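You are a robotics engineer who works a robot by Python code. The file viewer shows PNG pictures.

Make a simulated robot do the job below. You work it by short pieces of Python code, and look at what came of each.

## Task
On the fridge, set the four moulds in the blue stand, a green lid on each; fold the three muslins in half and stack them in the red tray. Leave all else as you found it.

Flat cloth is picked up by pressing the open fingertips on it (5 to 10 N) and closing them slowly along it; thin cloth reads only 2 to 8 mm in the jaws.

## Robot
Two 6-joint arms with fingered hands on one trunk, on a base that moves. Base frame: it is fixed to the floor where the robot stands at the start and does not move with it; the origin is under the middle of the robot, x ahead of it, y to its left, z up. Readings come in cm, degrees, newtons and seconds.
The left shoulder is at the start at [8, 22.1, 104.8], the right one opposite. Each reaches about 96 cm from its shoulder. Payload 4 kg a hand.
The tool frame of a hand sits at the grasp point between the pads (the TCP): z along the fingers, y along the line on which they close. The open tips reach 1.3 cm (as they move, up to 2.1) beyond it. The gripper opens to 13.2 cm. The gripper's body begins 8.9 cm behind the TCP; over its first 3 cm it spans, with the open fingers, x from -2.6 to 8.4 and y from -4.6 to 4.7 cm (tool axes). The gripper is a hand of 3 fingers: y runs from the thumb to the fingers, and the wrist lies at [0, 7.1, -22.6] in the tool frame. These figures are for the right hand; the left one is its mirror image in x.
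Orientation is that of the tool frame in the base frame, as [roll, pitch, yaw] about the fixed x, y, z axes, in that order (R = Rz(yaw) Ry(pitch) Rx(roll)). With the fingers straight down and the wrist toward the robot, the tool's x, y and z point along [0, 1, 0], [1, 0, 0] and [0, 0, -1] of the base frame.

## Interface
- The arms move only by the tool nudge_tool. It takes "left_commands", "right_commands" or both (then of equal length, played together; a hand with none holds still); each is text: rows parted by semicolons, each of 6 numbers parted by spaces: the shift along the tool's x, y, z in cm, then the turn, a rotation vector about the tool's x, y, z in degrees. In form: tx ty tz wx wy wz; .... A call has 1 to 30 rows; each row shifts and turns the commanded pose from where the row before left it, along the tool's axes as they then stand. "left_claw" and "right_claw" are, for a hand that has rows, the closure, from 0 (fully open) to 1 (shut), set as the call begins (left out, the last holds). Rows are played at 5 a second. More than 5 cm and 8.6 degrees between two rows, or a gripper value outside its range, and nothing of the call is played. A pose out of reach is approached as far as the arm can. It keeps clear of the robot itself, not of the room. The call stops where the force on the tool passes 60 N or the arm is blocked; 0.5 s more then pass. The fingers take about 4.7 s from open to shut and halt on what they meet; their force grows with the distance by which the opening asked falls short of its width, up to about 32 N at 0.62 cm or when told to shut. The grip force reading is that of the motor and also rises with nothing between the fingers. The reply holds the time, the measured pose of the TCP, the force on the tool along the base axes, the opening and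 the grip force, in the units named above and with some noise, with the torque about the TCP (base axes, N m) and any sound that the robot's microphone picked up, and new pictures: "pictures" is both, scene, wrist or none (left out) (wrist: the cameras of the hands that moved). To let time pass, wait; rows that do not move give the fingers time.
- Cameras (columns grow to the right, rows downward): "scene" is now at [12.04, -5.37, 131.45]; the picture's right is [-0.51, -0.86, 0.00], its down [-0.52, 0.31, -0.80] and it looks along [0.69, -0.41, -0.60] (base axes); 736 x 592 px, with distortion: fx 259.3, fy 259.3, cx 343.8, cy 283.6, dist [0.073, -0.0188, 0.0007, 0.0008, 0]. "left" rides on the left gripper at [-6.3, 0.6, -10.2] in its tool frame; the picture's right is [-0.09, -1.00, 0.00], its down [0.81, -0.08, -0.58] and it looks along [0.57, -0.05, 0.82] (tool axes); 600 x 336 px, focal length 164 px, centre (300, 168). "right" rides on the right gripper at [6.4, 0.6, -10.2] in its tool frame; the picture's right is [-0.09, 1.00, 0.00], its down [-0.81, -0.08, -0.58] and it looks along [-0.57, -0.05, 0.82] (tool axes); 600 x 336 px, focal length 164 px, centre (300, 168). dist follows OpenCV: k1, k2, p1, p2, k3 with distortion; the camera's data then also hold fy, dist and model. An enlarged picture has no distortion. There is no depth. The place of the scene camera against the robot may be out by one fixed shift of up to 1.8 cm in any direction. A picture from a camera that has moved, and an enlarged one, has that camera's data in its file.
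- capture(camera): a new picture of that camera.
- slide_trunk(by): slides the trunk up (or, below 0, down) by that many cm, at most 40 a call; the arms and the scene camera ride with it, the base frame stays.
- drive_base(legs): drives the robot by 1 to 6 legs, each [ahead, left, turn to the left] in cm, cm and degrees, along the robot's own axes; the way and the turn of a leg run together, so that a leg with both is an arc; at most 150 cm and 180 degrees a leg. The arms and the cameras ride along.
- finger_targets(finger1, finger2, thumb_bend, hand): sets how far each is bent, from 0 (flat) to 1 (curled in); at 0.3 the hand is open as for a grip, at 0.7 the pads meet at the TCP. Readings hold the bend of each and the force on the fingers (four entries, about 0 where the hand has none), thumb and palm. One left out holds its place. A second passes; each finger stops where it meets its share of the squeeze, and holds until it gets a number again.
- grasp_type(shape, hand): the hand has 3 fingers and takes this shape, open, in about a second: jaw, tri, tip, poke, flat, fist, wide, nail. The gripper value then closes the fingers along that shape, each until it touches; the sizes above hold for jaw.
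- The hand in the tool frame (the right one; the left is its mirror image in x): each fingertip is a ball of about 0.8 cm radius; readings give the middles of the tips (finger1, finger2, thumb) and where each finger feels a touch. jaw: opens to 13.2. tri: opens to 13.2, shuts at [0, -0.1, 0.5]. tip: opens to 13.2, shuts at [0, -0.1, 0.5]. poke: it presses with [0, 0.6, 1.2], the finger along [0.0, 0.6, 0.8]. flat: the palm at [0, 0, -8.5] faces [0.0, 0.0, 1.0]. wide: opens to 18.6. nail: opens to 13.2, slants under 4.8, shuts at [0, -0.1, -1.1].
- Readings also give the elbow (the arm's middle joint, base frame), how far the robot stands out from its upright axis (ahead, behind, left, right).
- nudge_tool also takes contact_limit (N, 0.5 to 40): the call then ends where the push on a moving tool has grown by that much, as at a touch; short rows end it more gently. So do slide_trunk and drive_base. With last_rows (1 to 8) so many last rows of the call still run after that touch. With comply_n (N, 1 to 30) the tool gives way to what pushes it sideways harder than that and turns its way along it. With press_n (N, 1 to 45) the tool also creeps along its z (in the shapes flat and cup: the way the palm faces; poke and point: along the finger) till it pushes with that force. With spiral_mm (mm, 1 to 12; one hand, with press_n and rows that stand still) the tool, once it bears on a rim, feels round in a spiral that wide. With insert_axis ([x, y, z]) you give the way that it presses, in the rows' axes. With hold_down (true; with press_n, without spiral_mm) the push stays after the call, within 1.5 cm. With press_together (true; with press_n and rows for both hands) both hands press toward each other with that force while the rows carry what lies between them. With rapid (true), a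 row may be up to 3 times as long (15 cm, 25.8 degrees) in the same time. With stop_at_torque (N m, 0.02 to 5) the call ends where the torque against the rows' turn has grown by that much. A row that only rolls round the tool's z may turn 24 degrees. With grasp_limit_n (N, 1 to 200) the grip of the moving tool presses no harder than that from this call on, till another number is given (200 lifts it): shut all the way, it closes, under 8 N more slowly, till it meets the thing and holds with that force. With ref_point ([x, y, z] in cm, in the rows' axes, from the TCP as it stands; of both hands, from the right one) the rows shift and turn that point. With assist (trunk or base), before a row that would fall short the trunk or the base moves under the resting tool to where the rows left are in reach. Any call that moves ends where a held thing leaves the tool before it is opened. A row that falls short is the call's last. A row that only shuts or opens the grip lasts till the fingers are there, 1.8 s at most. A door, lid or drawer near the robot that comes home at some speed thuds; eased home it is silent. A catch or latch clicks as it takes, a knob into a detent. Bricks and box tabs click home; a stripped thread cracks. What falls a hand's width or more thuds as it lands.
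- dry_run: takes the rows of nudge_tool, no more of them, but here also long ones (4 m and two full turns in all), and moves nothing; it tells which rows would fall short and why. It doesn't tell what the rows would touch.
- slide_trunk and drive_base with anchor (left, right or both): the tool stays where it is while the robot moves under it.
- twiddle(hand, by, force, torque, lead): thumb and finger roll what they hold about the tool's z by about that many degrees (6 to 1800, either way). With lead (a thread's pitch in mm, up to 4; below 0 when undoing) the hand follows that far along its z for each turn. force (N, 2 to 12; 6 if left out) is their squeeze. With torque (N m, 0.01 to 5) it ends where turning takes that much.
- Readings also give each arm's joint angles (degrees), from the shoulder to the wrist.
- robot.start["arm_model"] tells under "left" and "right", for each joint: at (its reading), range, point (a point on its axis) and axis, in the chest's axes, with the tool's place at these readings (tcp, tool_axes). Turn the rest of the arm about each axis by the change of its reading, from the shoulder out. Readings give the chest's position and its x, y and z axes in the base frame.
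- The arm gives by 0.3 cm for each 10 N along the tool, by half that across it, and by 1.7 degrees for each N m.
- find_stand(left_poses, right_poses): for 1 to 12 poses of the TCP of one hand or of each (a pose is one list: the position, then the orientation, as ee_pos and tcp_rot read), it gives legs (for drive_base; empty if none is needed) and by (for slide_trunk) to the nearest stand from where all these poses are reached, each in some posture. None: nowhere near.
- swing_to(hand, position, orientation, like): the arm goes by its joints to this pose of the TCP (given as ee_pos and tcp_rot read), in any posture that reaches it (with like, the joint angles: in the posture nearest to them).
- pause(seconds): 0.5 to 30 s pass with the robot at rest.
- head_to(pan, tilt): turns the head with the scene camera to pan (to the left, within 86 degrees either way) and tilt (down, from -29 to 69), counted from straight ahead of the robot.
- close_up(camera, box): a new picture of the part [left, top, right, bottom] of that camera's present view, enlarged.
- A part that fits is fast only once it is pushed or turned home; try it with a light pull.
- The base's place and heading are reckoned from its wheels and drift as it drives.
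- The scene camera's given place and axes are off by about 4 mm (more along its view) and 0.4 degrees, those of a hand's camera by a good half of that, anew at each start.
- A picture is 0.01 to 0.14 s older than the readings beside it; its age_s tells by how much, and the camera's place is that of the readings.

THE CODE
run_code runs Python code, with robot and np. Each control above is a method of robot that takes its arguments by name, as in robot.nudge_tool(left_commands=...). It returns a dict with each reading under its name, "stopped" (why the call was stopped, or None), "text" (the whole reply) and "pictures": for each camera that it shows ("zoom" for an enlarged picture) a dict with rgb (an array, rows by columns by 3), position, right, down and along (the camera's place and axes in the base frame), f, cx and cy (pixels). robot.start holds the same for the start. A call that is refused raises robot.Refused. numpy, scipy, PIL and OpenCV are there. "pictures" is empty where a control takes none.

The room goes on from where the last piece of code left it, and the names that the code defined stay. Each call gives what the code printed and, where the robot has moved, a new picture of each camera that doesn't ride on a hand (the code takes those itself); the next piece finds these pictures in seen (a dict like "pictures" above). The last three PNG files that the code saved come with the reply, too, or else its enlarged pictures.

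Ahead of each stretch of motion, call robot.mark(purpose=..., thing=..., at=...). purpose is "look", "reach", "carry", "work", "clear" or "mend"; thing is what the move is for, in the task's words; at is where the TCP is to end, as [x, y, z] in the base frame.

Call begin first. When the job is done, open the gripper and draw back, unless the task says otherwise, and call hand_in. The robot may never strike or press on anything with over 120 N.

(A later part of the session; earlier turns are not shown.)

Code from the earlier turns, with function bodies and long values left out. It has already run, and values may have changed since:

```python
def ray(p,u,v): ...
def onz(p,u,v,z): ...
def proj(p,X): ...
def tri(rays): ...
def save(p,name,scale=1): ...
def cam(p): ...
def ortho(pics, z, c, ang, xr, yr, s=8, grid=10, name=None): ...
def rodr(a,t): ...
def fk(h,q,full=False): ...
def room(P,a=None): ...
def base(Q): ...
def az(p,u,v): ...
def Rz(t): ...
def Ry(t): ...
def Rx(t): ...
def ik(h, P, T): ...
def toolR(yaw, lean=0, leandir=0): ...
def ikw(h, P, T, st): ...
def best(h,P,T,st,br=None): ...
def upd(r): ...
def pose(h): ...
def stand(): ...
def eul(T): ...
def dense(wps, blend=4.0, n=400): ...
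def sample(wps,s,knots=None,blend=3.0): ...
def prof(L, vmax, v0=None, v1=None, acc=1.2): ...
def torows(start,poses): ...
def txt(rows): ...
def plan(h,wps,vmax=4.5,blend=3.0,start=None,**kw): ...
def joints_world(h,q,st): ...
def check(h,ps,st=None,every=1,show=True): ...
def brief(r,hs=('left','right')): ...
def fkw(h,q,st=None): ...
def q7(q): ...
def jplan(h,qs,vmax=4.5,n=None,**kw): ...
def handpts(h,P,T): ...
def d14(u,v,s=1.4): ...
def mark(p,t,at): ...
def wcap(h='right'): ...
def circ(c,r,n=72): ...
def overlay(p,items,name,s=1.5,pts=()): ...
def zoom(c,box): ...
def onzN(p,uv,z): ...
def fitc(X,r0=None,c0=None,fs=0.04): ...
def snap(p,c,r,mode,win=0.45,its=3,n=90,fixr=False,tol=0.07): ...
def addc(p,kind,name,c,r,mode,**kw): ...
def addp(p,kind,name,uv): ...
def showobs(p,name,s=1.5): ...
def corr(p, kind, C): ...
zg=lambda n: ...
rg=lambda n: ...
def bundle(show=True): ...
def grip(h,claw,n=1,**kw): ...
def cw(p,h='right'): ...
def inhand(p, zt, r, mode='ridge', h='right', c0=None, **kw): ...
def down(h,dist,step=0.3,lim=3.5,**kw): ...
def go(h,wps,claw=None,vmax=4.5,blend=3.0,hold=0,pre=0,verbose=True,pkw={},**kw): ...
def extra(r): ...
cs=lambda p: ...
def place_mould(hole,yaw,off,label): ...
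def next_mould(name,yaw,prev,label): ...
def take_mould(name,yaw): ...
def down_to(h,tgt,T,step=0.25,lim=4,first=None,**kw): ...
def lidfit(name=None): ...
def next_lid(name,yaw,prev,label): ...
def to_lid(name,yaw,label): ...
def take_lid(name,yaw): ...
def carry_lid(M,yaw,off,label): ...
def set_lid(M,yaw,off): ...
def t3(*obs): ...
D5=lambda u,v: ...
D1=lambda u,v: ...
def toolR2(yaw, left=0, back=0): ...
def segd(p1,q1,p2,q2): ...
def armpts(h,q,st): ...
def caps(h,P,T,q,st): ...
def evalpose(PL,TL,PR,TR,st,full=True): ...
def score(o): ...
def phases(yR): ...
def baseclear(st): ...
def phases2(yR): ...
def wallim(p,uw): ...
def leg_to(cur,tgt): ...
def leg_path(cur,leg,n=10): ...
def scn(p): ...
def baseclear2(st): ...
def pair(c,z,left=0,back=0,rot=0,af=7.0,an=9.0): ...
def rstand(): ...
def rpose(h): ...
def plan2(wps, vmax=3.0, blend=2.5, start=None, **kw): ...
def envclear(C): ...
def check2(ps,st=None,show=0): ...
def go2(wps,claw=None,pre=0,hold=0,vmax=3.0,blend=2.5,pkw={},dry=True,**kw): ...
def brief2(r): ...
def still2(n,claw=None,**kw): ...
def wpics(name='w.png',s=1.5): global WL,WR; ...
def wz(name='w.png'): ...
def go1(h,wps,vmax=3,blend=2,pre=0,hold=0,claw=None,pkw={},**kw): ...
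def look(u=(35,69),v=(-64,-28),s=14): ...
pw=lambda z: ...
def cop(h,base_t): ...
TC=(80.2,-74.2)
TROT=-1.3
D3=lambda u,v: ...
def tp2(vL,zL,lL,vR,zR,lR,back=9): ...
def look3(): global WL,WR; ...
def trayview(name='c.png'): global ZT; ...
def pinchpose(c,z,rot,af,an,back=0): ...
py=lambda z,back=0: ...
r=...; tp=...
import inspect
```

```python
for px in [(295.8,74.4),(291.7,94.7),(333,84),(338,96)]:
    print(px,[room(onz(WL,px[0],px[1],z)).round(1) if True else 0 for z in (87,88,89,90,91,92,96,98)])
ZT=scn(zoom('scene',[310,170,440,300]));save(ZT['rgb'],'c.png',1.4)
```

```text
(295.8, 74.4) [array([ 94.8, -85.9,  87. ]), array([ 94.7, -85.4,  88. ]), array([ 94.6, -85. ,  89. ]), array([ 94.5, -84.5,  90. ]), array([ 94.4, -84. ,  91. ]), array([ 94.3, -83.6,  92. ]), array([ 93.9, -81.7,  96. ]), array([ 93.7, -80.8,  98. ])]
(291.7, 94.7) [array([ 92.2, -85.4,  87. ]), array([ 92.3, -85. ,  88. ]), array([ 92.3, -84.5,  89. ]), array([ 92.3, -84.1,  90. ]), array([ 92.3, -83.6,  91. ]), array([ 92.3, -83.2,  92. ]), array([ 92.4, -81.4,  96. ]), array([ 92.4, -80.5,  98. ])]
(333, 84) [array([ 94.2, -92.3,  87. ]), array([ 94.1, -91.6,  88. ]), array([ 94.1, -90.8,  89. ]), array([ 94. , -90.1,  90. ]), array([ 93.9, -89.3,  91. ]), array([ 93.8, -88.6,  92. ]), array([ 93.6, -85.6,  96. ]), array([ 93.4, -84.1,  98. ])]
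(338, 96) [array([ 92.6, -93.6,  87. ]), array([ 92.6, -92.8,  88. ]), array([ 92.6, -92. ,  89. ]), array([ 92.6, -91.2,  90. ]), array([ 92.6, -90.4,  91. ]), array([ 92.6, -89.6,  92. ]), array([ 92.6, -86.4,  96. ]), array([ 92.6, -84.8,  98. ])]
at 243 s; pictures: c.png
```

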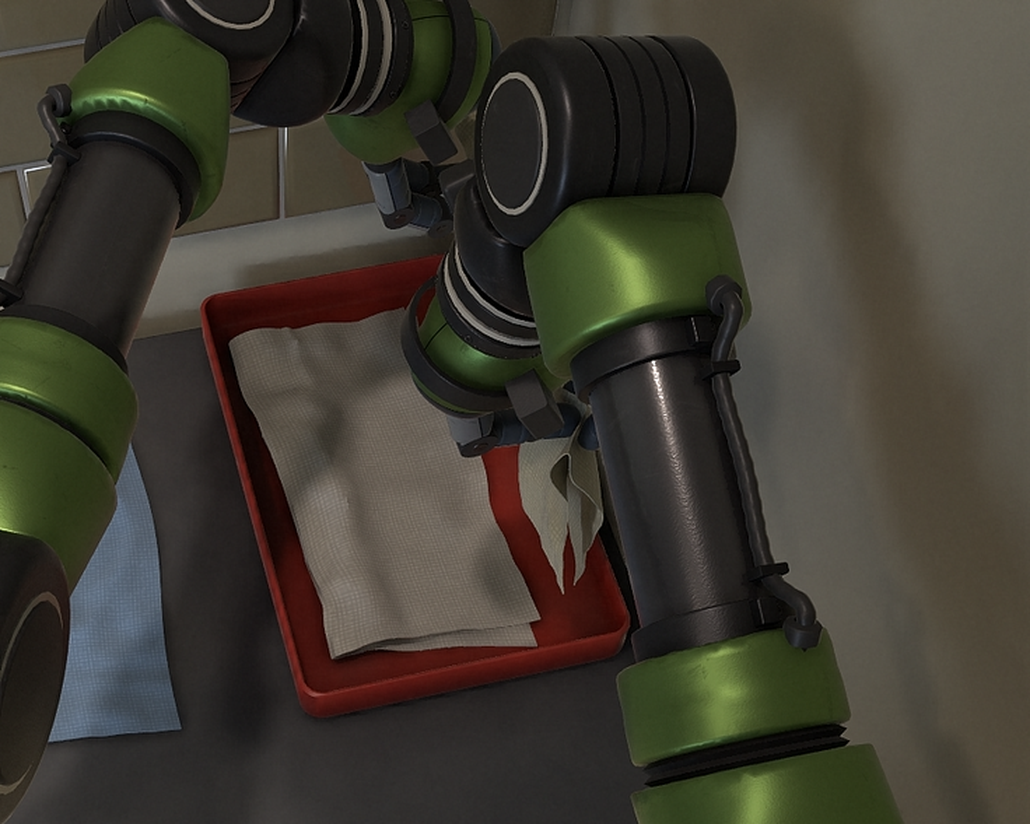

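```python
for px in [(563,592),(574,586),(537,645),(539,621),(331,657),(230,340)]:
    print(px,[room(onz(ZT,px[0]/1.4,px[1]/1.4,z)).round(1) for z in (85.8,88,89,90,91)])
def tq(vL,zL,lL,vR,zR,lR,back=9,du=0,af=7.8,an=8.5):
    a=tp(vL,zL,lL,back,af,an);b=tp(vR,zR,lR,back,af,an);d=np.array([du,0,0.]);return a[0]+d,a[1],b[2]+d,b[3]
W=[tq(-78.2,99.6,24,-80.2,99.6,26,11,-0.3),tq(-77.8,96.3,24,-79.9,96.3,27,10,-0.4),tq(-77.2,94.8,24,-78.9,94.8,26,10,-0.4)]
a,b,ps=plan2(W,1.0,1.0,v0=0.7,v1=0.5);check2(ps,show=2)
```

```text
(563, 592) [array([ 69.9, -81.4,  85.8]), array([ 68.7, -80.6,  88. ]), array([ 68.1, -80.3,  89. ]), array([ 67.5, -80. ,  90. ]), array([ 67. , -79.6,  91. ])]
(574, 586) [array([ 70.1, -82.1,  85.8]), array([ 68.9, -81.4,  88. ]), array([ 68.3, -81. ,  89. ]), array([ 67.8, -80.7,  90. ]), array([ 67.2, -80.3,  91. ])]
(537, 645) [array([ 66.9, -78.8,  85.8]), array([ 65.8, -78.1,  88. ]), array([ 65.2, -77.8,  89. ]), array([ 64.7, -77.5,  90. ]), array([ 64.2, -77.2,  91. ])]
(539, 621) [array([ 68.4, -79.4,  85.8]), array([ 67.2, -78.7,  88. ]), array([ 66.7, -78.4,  89. ]), array([ 66.1, -78.1,  90. ]), array([ 65.6, -77.8,  91. ])]
(331, 657) [array([ 69.1, -67.2,  85.8]), array([ 67.9, -66.9,  88. ]), array([ 67.4, -66.7,  89. ]), array([ 66.8, -66.6,  90. ]), array([ 66.3, -66.4,  91. ])]
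(230, 340) [array([ 93. , -67.1,  85.8]), array([ 91.2, -66.7,  88. ]), array([ 90.3, -66.6,  89. ]), array([ 89.5, -66.4,  90. ]), array([ 88.6, -66.2,  91. ])]
0 [ 88.1 -79.8 100.1] [ 71.6 -80.1 100.3] m 14 D 68.2 self 2.7 env 2.8
2 [ 87.7 -78.5  99.3] [ 71.4 -80.   99.3] m 15 D 67.8 self 3.0 env 3.1
4 [ 87.6 -78.1  97.6] [ 71.3 -79.8  97.6] m 17 D 68.4 self 3.0 env 3.1
6 [ 87.6 -77.8  95.9] [ 71.3 -79.4  95.9] m 19 D 69.1 self 3.0 env 3.1
8 [ 87.6 -77.4  94.8] [ 71.3 -78.7  94.8] m 21 D 69.4 self 2.9 env 3.1
rows 9 {'m': 13.8, 'D': 69.4, 'self': 2.7, 'env': 2.8}
at 243 s; pictures: none, as the robot has not moved
```

```python
mark('carry','yellow muslin',base(tq(-70,89.6,14,-70,89.6,14)[2]))
W=[tq(-77.9,100.4,23,-80.1,100.4,26,11,-0.2),tq(-77.9,96.3,24,-79.9,96.3,27,10,-0.3),tq(-77.3,94.8,24,-78.9,94.8,26,10,-0.3)]
r=go2(W,vmax=1.0,blend=0.8,pkw=dict(v0=0.7,v1=0.5))
look3();trayview()
```

```text
rows 10 {'m': 13.4, 'D': 69.5, 'self': 2.7, 'env': 2.8}
t 245.9 stopped None
left [ 87.67 -77.54  94.79] F [1.1, -0.8, 1.1] w 0.8 gf 31.9 ff [0.0, 0.0, 0.0, 0.0, 0.0, 0.0] tips [[-1.27, 0.67, 0.46], [1.22, 0.8, 0.28], [-0.06, -0.29, -0.2]]
right [ 71.35 -78.65  94.69] F [0.7, 0.6, -1.3] w 0.61 gf 32.3 ff [0.1, 0.0, 0.1, 0.0, 0.1, 0.0] tips [[1.16, 0.68, 0.36], [-1.22, 0.65, 0.35], [-0.02, -0.26, -0.07]]
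at 246 s; pictures: scene, a.png, b.png, c.png
```

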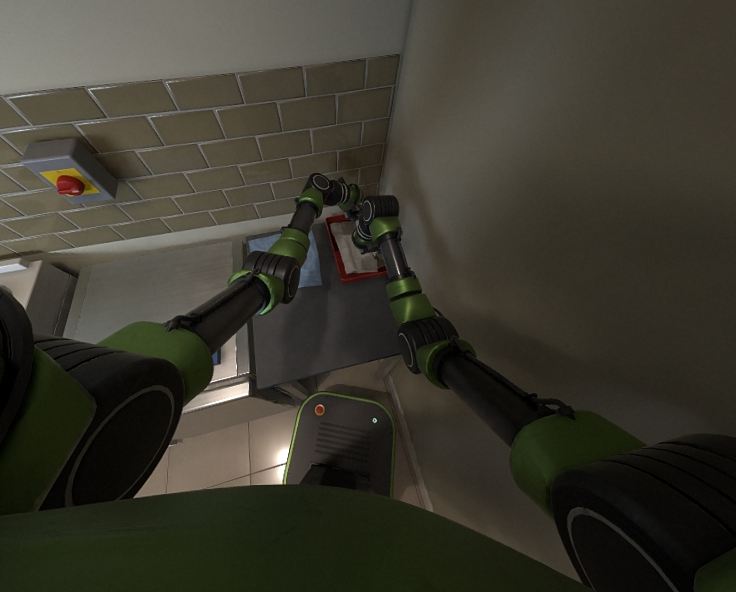

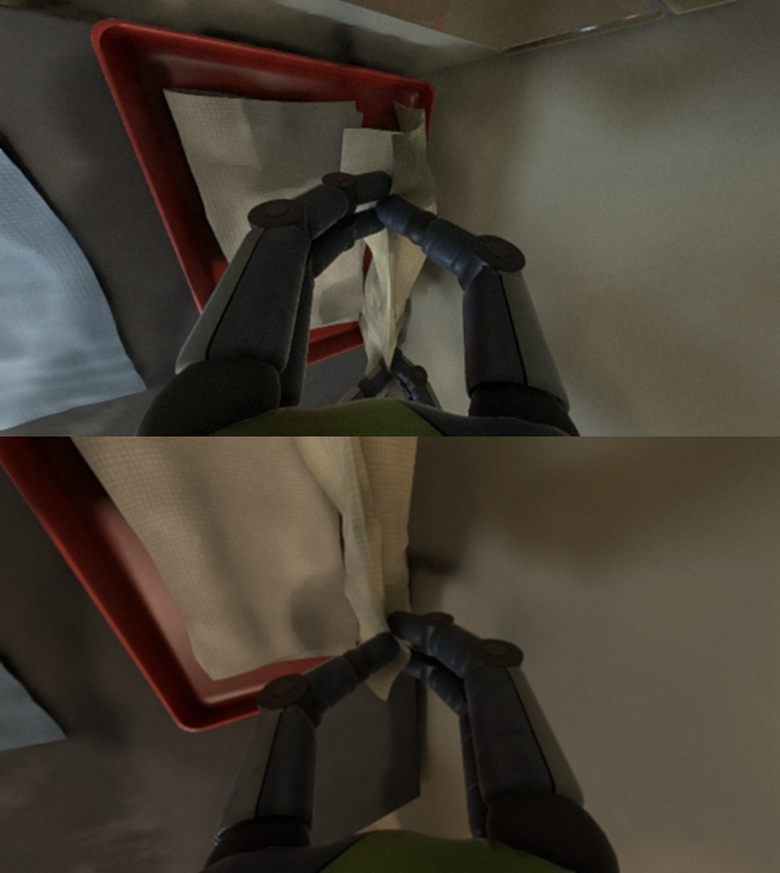

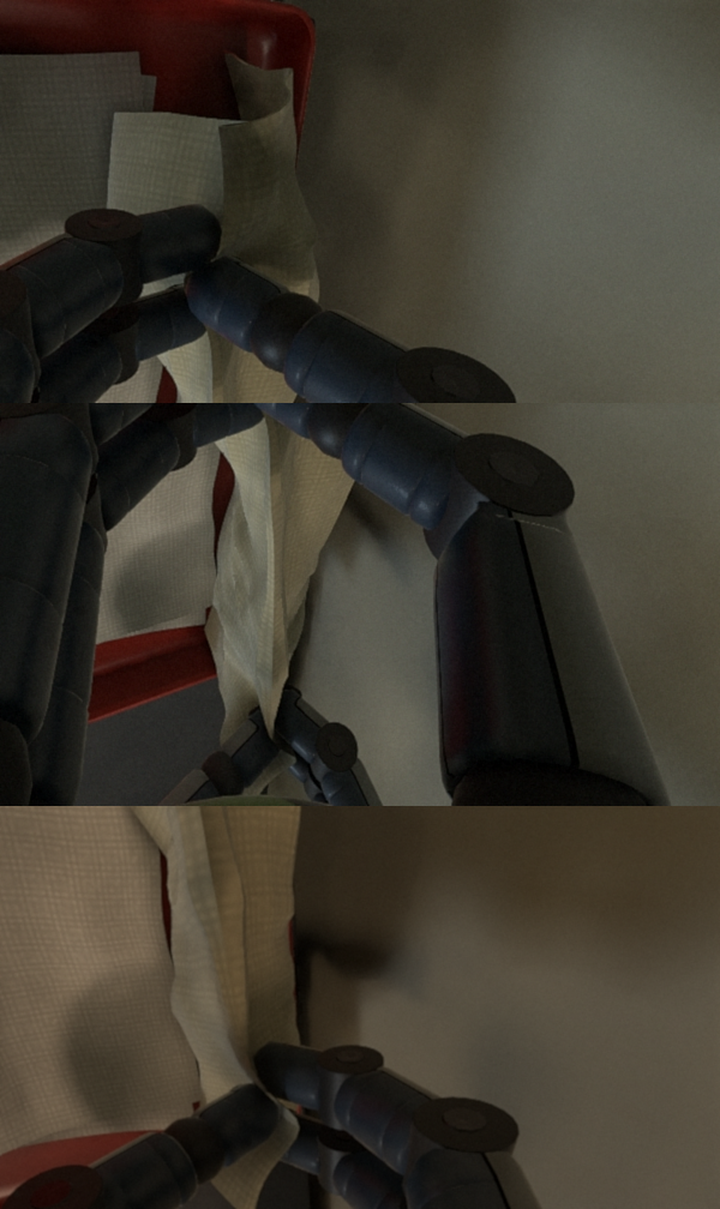

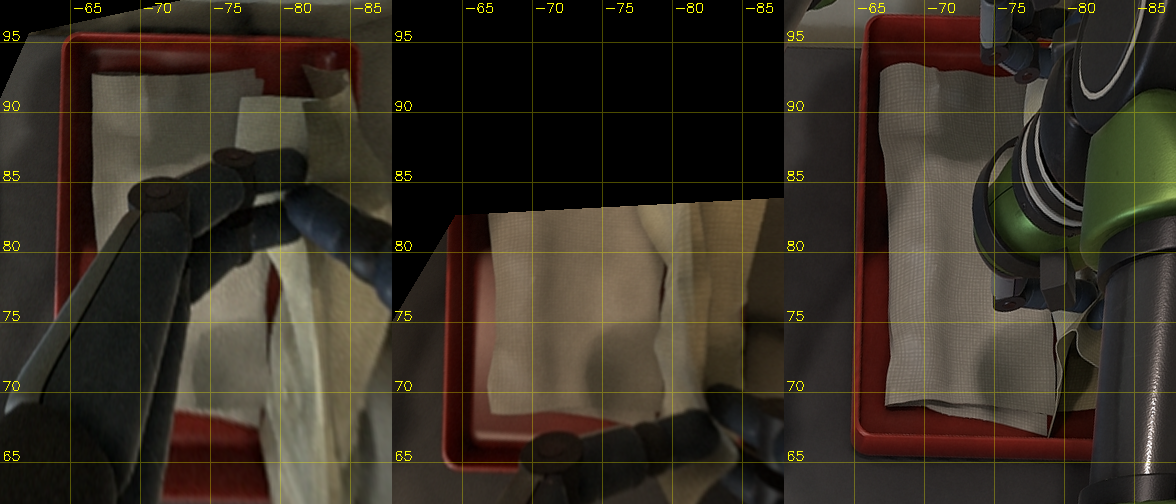

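```python
mark('mend','yellow muslin',base(tq(-80.2,97.8,23,-81,97.8,25)[2]))
W=[tq(-78.3,97.6,23,-79.5,97.4,25,10,-0.2),tq(-80.2,98.0,23,-81.0,97.8,25,10,-0.1)]
a,b,ps=plan2(W,1.0,1.0,v0=0.7,v1=0.5);s=check2(ps,show=2)
if s['env']>0.8:
    r=go2(W,vmax=1.0,blend=1.0,pkw=dict(v0=0.7,v1=0.5))
    look3();trayview()
```

```text
0 [ 87.7 -77.7  95.4] [ 71.4 -78.8  95.3] m 20 D 69.4 self 2.9 env 2.9
2 [ 87.8 -78.4  97.1] [ 71.5 -79.3  96.9] m 18 D 69.0 self 2.8 env 2.9
4 [ 87.9 -79.9  97.9] [ 71.6 -80.4  97.7] m 17 D 69.3 self 2.7 env 2.6
5 [ 87.9 -80.4  98. ] [ 71.6 -80.8  97.8] m 16 D 69.5 self 2.7 env 2.2
rows 6 {'m': 16.3, 'D': 69.5, 'self': 2.7, 'env': 2.2}
rows 6 {'m': 16.3, 'D': 69.5, 'self': 2.7, 'env': 2.2}
t 247.5 stopped None
left [ 87.84 -80.38  98.04] F [2.3, 0.5, 0.9] w 0.8 gf 31.0 ff [0.0, 0.0, 0.1, 0.1, 0.0, 0.1] tips [[-1.27, 0.67, 0.46], [1.22, 0.8, 0.28], [-0.06, -0.29, -0.2]]
right [ 71.57 -80.82  97.76] F [0.6, 0.5, -1.5] w 0.61 gf 32.6 ff [0.1, 0.0, 0.1, 0.0, 0.0, 0.0] tips [[1.16, 0.68, 0.36], [-1.22, 0.65, 0.35], [-0.02, -0.26, -0.07]]
at 248 s; pictures: scene, a.png, b.png, c.png
```

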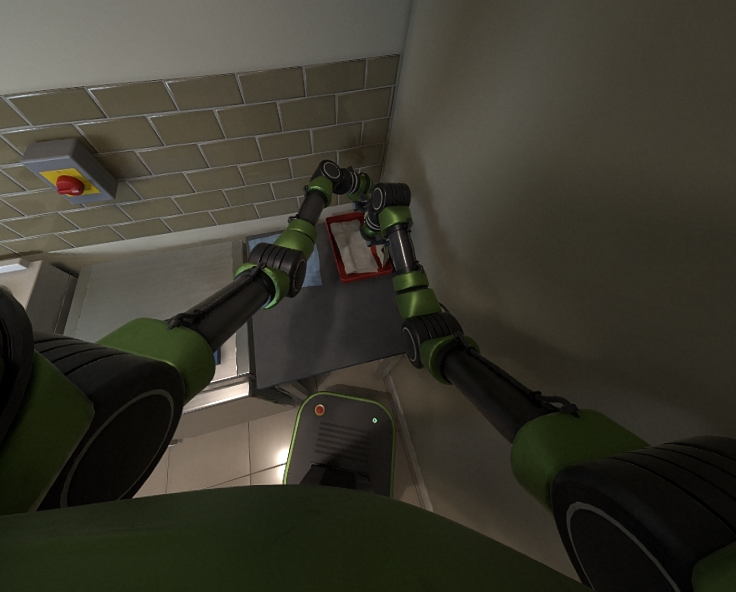

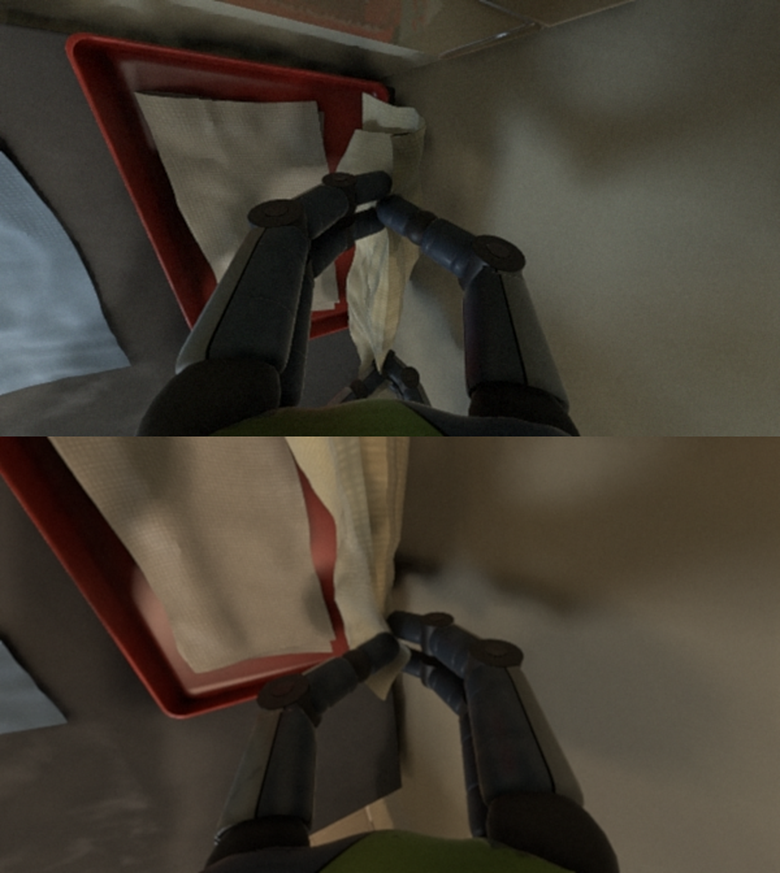

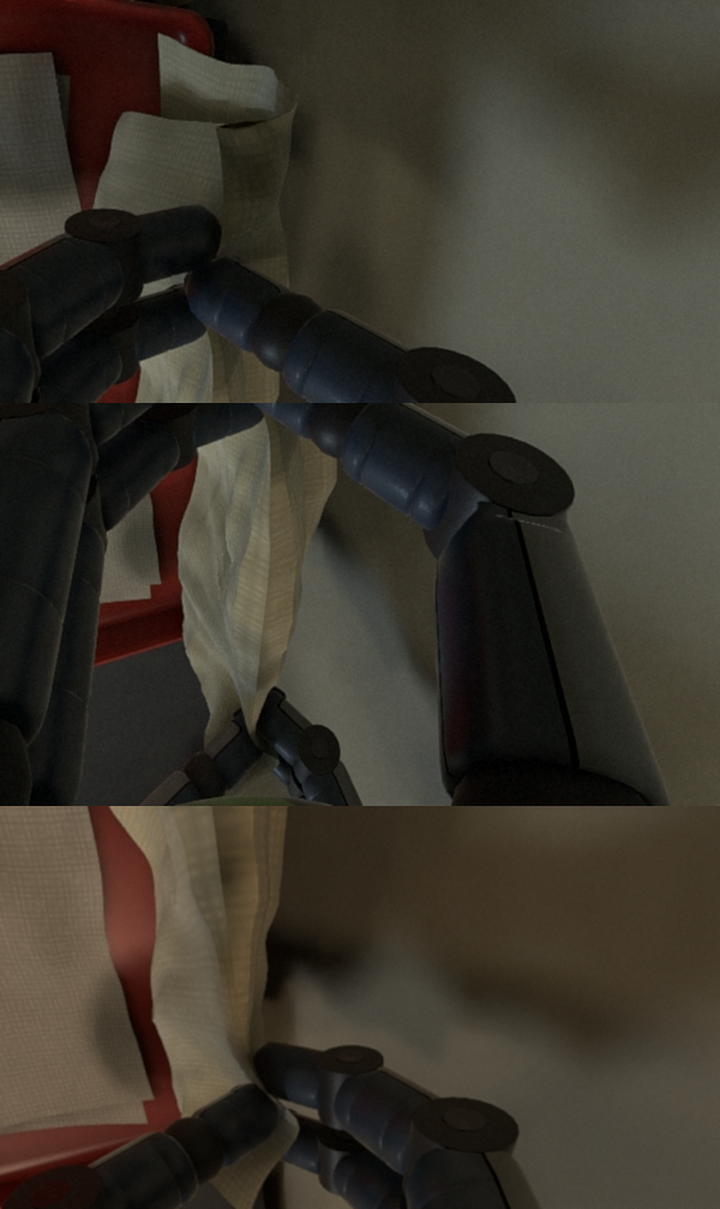

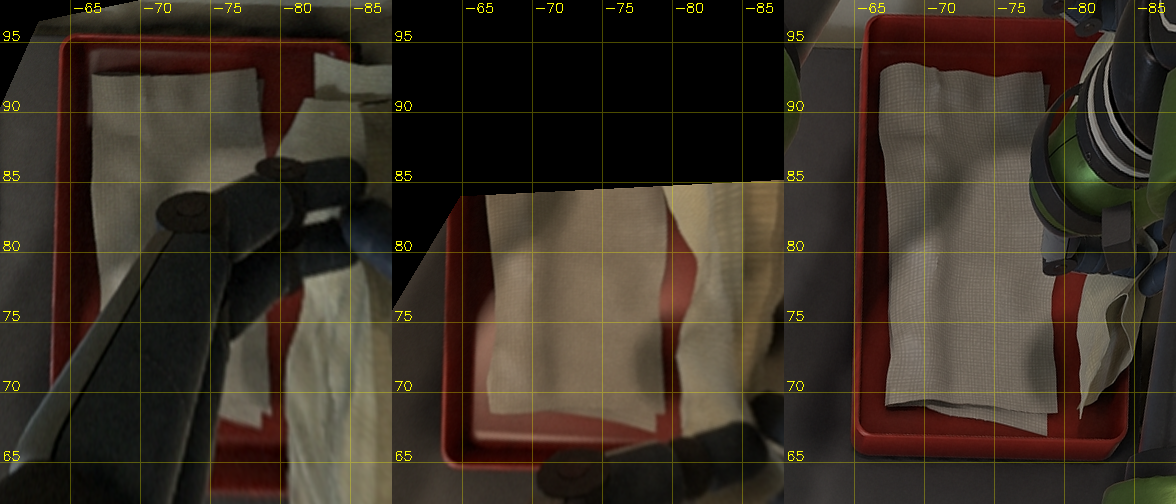

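```python
mark('carry','yellow muslin',base(tq(-70,89.6,14,-70,89.6,14)[2]))
W=[tq(-80.3,96.2,24,-81.0,96.2,26,10,0),tq(-77.6,95.5,24,-78.0,95.5,25,10,0),tq(-74.8,94.0,22,-75.0,94.0,23,10,0)]
r=go2(W,vmax=1.0,blend=0.7,pkw=dict(v0=0.7,v1=0.6))
look3();trayview()
```

```text
rows 9 {'m': 17.3, 'D': 70.2, 'self': 2.5, 'env': 2.3}
t 250.3 stopped None
left [ 88.   -74.94  94.03] F [1.3, -1.0, 1.1] w 0.8 gf 31.8 ff [0.0, 0.0, 0.0, 0.0, 0.1, 0.1] tips [[-1.27, 0.67, 0.46], [1.22, 0.8, 0.28], [-0.06, -0.29, -0.2]]
right [ 71.7  -74.73  94.04] F [0.4, -0.5, -1.2] w 0.61 gf 31.9 ff [0.1, 0.0, 0.0, 0.0, 0.1, 0.1] tips [[1.16, 0.68, 0.36], [-1.22, 0.65, 0.35], [-0.02, -0.26, -0.07]]
at 250 s; pictures: scene, a.png, b.png, c.png
```

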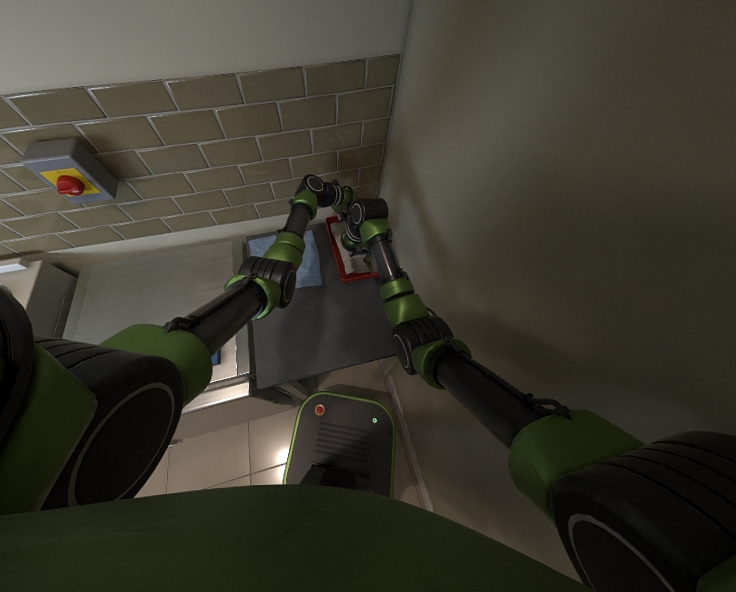

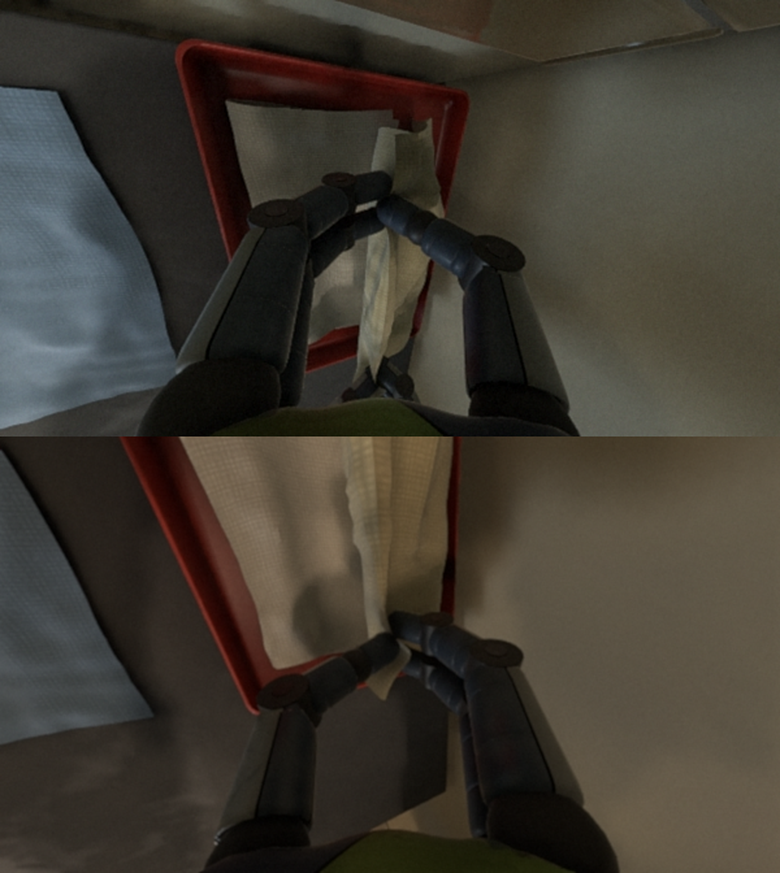

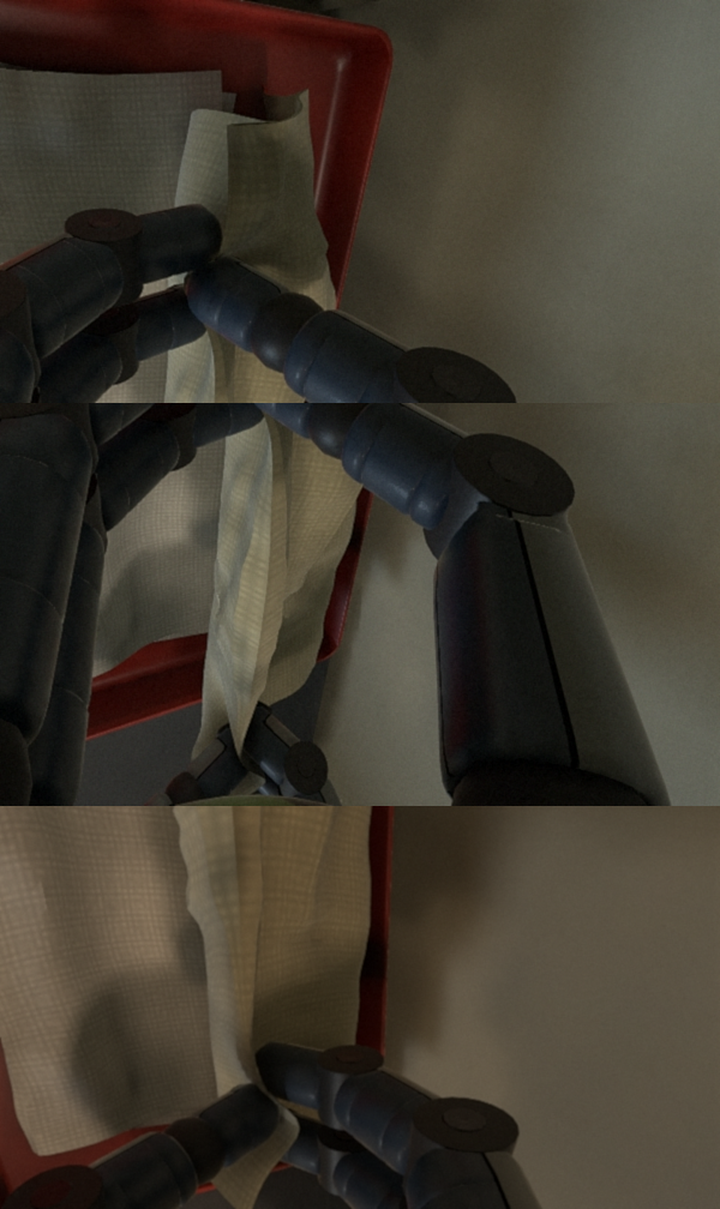

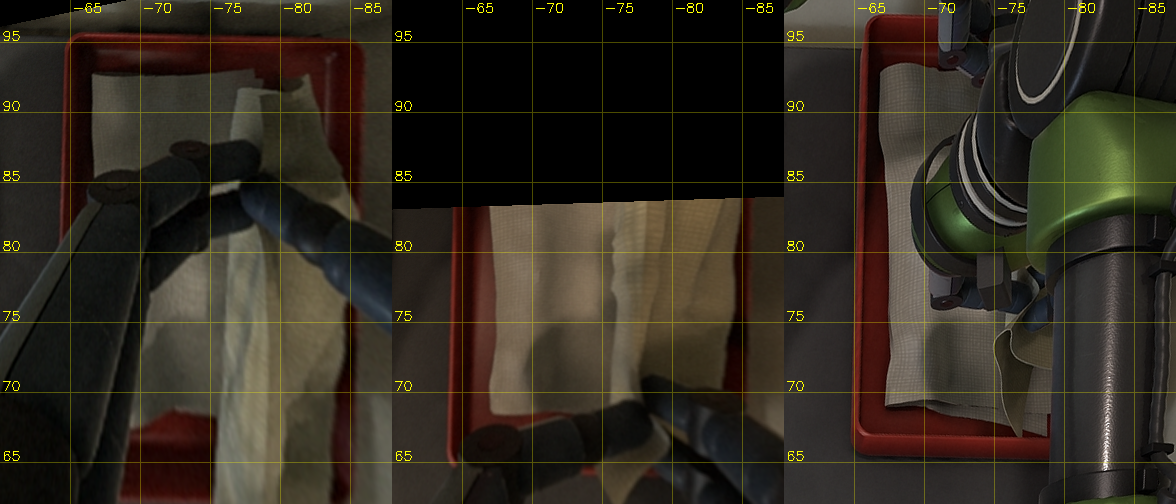

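```python
W=[tq(-72.0,92.4,18,-72.4,92.1,20,9,0.1),tq(-69.8,90.4,14,-70.2,90.1,16,9,0.2),tq(-69.6,89.7,13,-69.8,89.5,15,9,0.2)]
r=go2(W,vmax=1.0,blend=0.7,pkw=dict(v0=0.7,v1=0.5))
look3();trayview()
```

```text
rows 8 {'m': 24.0, 'D': 69.8, 'self': 2.5, 'env': 2.3}
t 252.4 stopped None
left [ 88.19 -69.72  89.64] F [0.7, -0.7, 1.0] w 0.8 gf 31.9 ff [0.1, 0.1, 0.0, 0.0, 0.0, 0.0] tips [[-1.16, 0.7, 0.29], [1.22, 0.8, 0.28], [-0.06, -0.29, -0.2]]
right [ 71.94 -69.59  89.5 ] F [0.5, -0.1, -0.5] w 0.61 gf 31.7 ff [0.0, 0.0, 0.0, 0.0, 0.0, 0.0] tips [[1.16, 0.68, 0.36], [-1.22, 0.65, 0.35], [-0.02, -0.26, -0.07]]
at 252 s; pictures: scene, a.png, b.png, c.png
```

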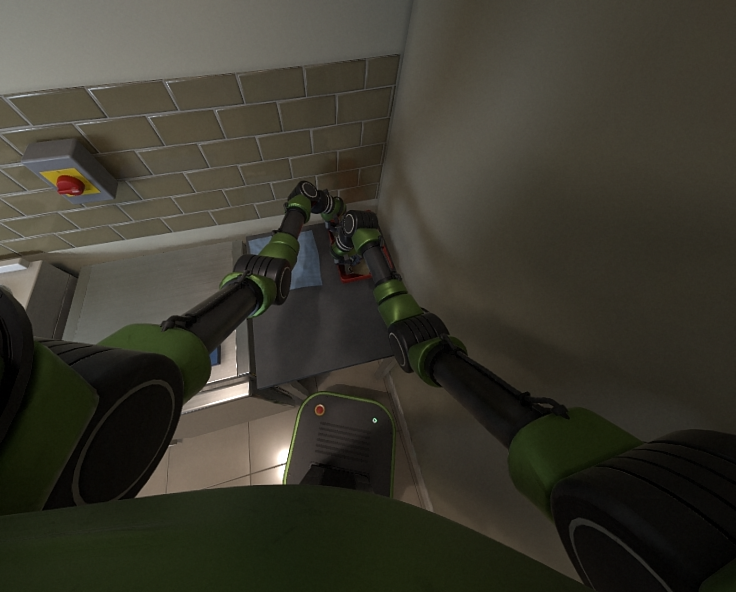

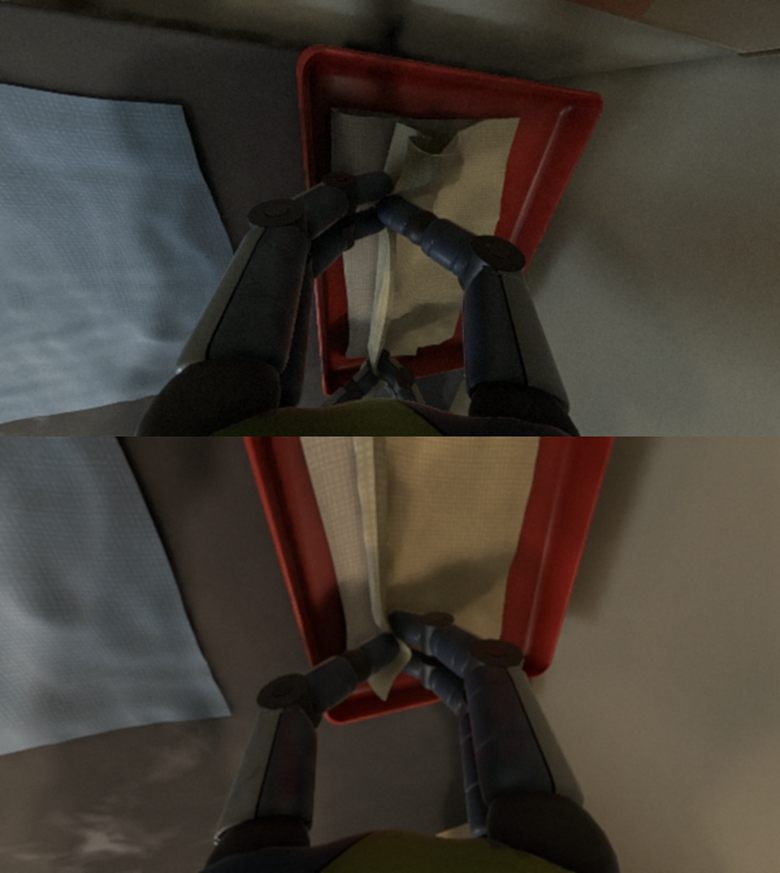

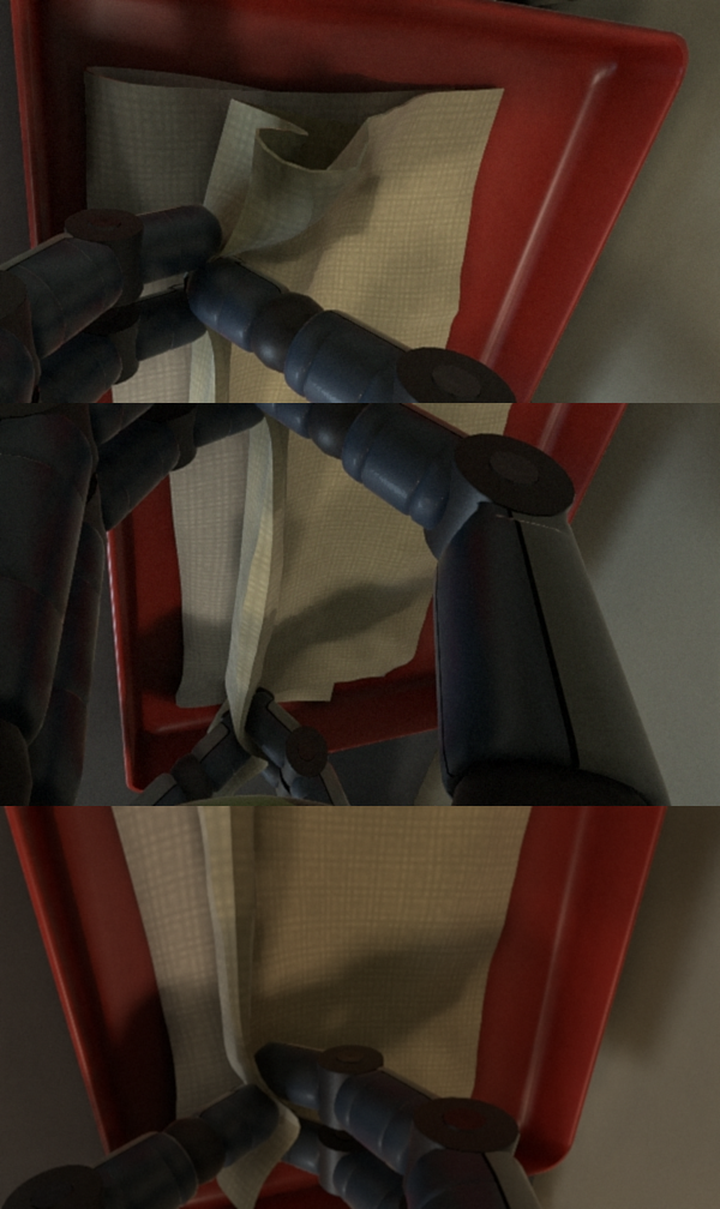

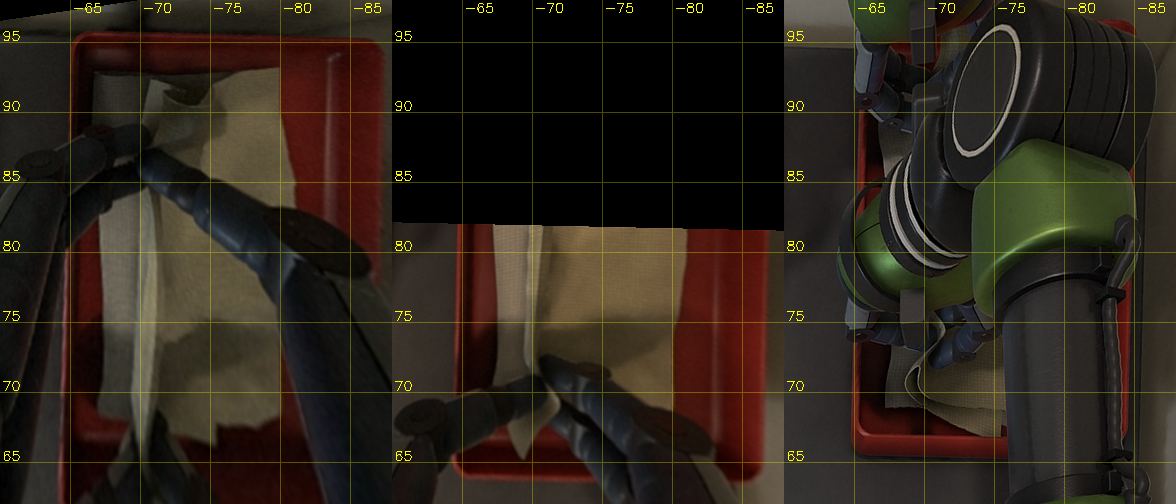

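```python
a=zoom('left',[270,230,370,305]);b=zoom('left',[290,75,410,165]);c=scn(zoom('scene',[335,245,395,290]))
print(a['rgb'].shape,b['rgb'].shape,c['rgb'].shape)
save(a['rgb'],'a.png',1.5);save(b['rgb'],'b.png',1.5);save(c['rgb'],'c.png',1.3)
ZA,ZB,ZC=a,b,c
```

```text
(336, 600, 3) (336, 600, 3) (589, 736, 3)
at 252 s; pictures: a.png, b.png, c.png
```

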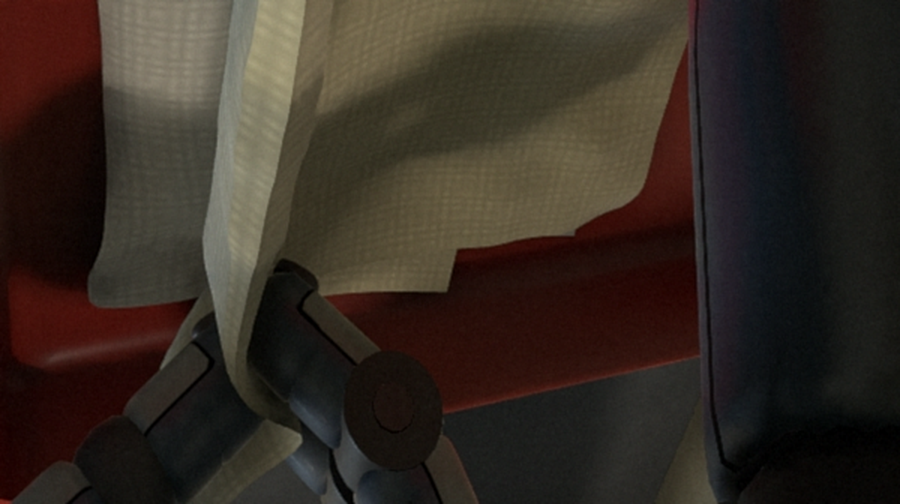

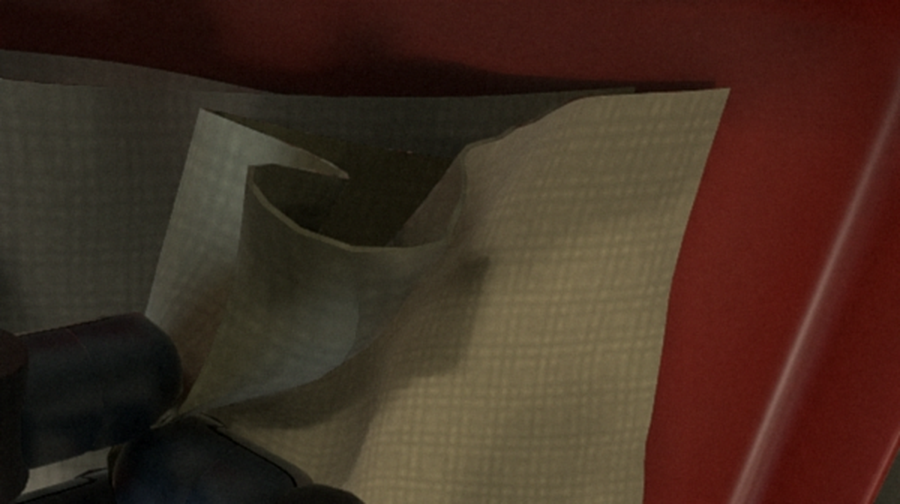

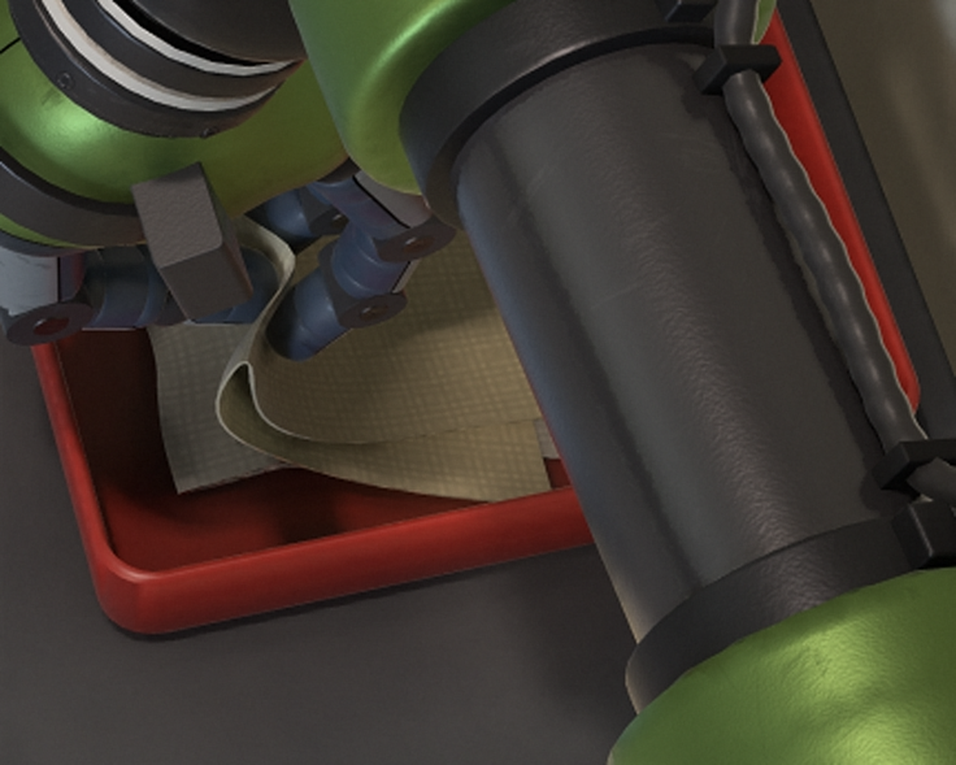

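```python
W=[tq(-68.6,94.5,15,-69.0,94.5,16,10,0.3),tq(-65.6,100.4,18,-66.6,100.4,19,12,0.3)]
mark('mend','yellow muslin',base(W[-1][2]))
a,b,ps=plan2(W,1.6,2.0,v0=0.8,v1=0.5);s=check2(ps,show=3)
if s['env']>0.8:
    r=go2(W,vmax=1.6,blend=2.0,pkw=dict(v0=0.8,v1=0.5))
    look3();ZT=scn(zoom('scene',[300,180,410,300]));save(ZT['rgb'],'c.png',1.5)
```

```text
0 [ 88.2 -69.6  90.4] [ 71.9 -69.5  90.2] m 30 D 69.4 self 2.6 env 2.3
3 [ 88.3 -68.6  94.6] [ 72.  -68.6  94.6] m 25 D 66.8 self 2.6 env 2.4
6 [ 88.3 -66.7  98.7] [ 72.  -67.1  98.7] m 20 D 64.0 self 2.6 env 2.7
8 [ 88.3 -65.8 100.4] [ 72.  -66.4 100.4] m 19 D 62.9 self 2.6 env 2.8
rows 9 {'m': 18.7, 'D': 69.4, 'self': 2.6, 'env': 2.3}
rows 9 {'m': 18.7, 'D': 69.4, 'self': 2.6, 'env': 2.3}
t 255.4 stopped None
left [ 88.21 -65.87 100.39] F [0.2, 0.0, 0.5] w 0.8 gf 31.7 ff [0.0, 0.1, 0.0, 0.0, 0.0, 0.0] tips [[-1.16, 0.7, 0.29], [1.22, 0.8, 0.28], [-0.06, -0.29, -0.2]]
right [ 71.84 -66.44 100.39] F [1.3, 0.2, -1.5] w 0.61 gf 32.0 ff [0.1, 0.1, 0.0, 0.1, 0.1, 0.1] tips [[1.16, 0.68, 0.36], [-1.22, 0.65, 0.35], [-0.02, -0.26, -0.07]]
at 256 s; pictures: scene, a.png, b.png, c.png
```

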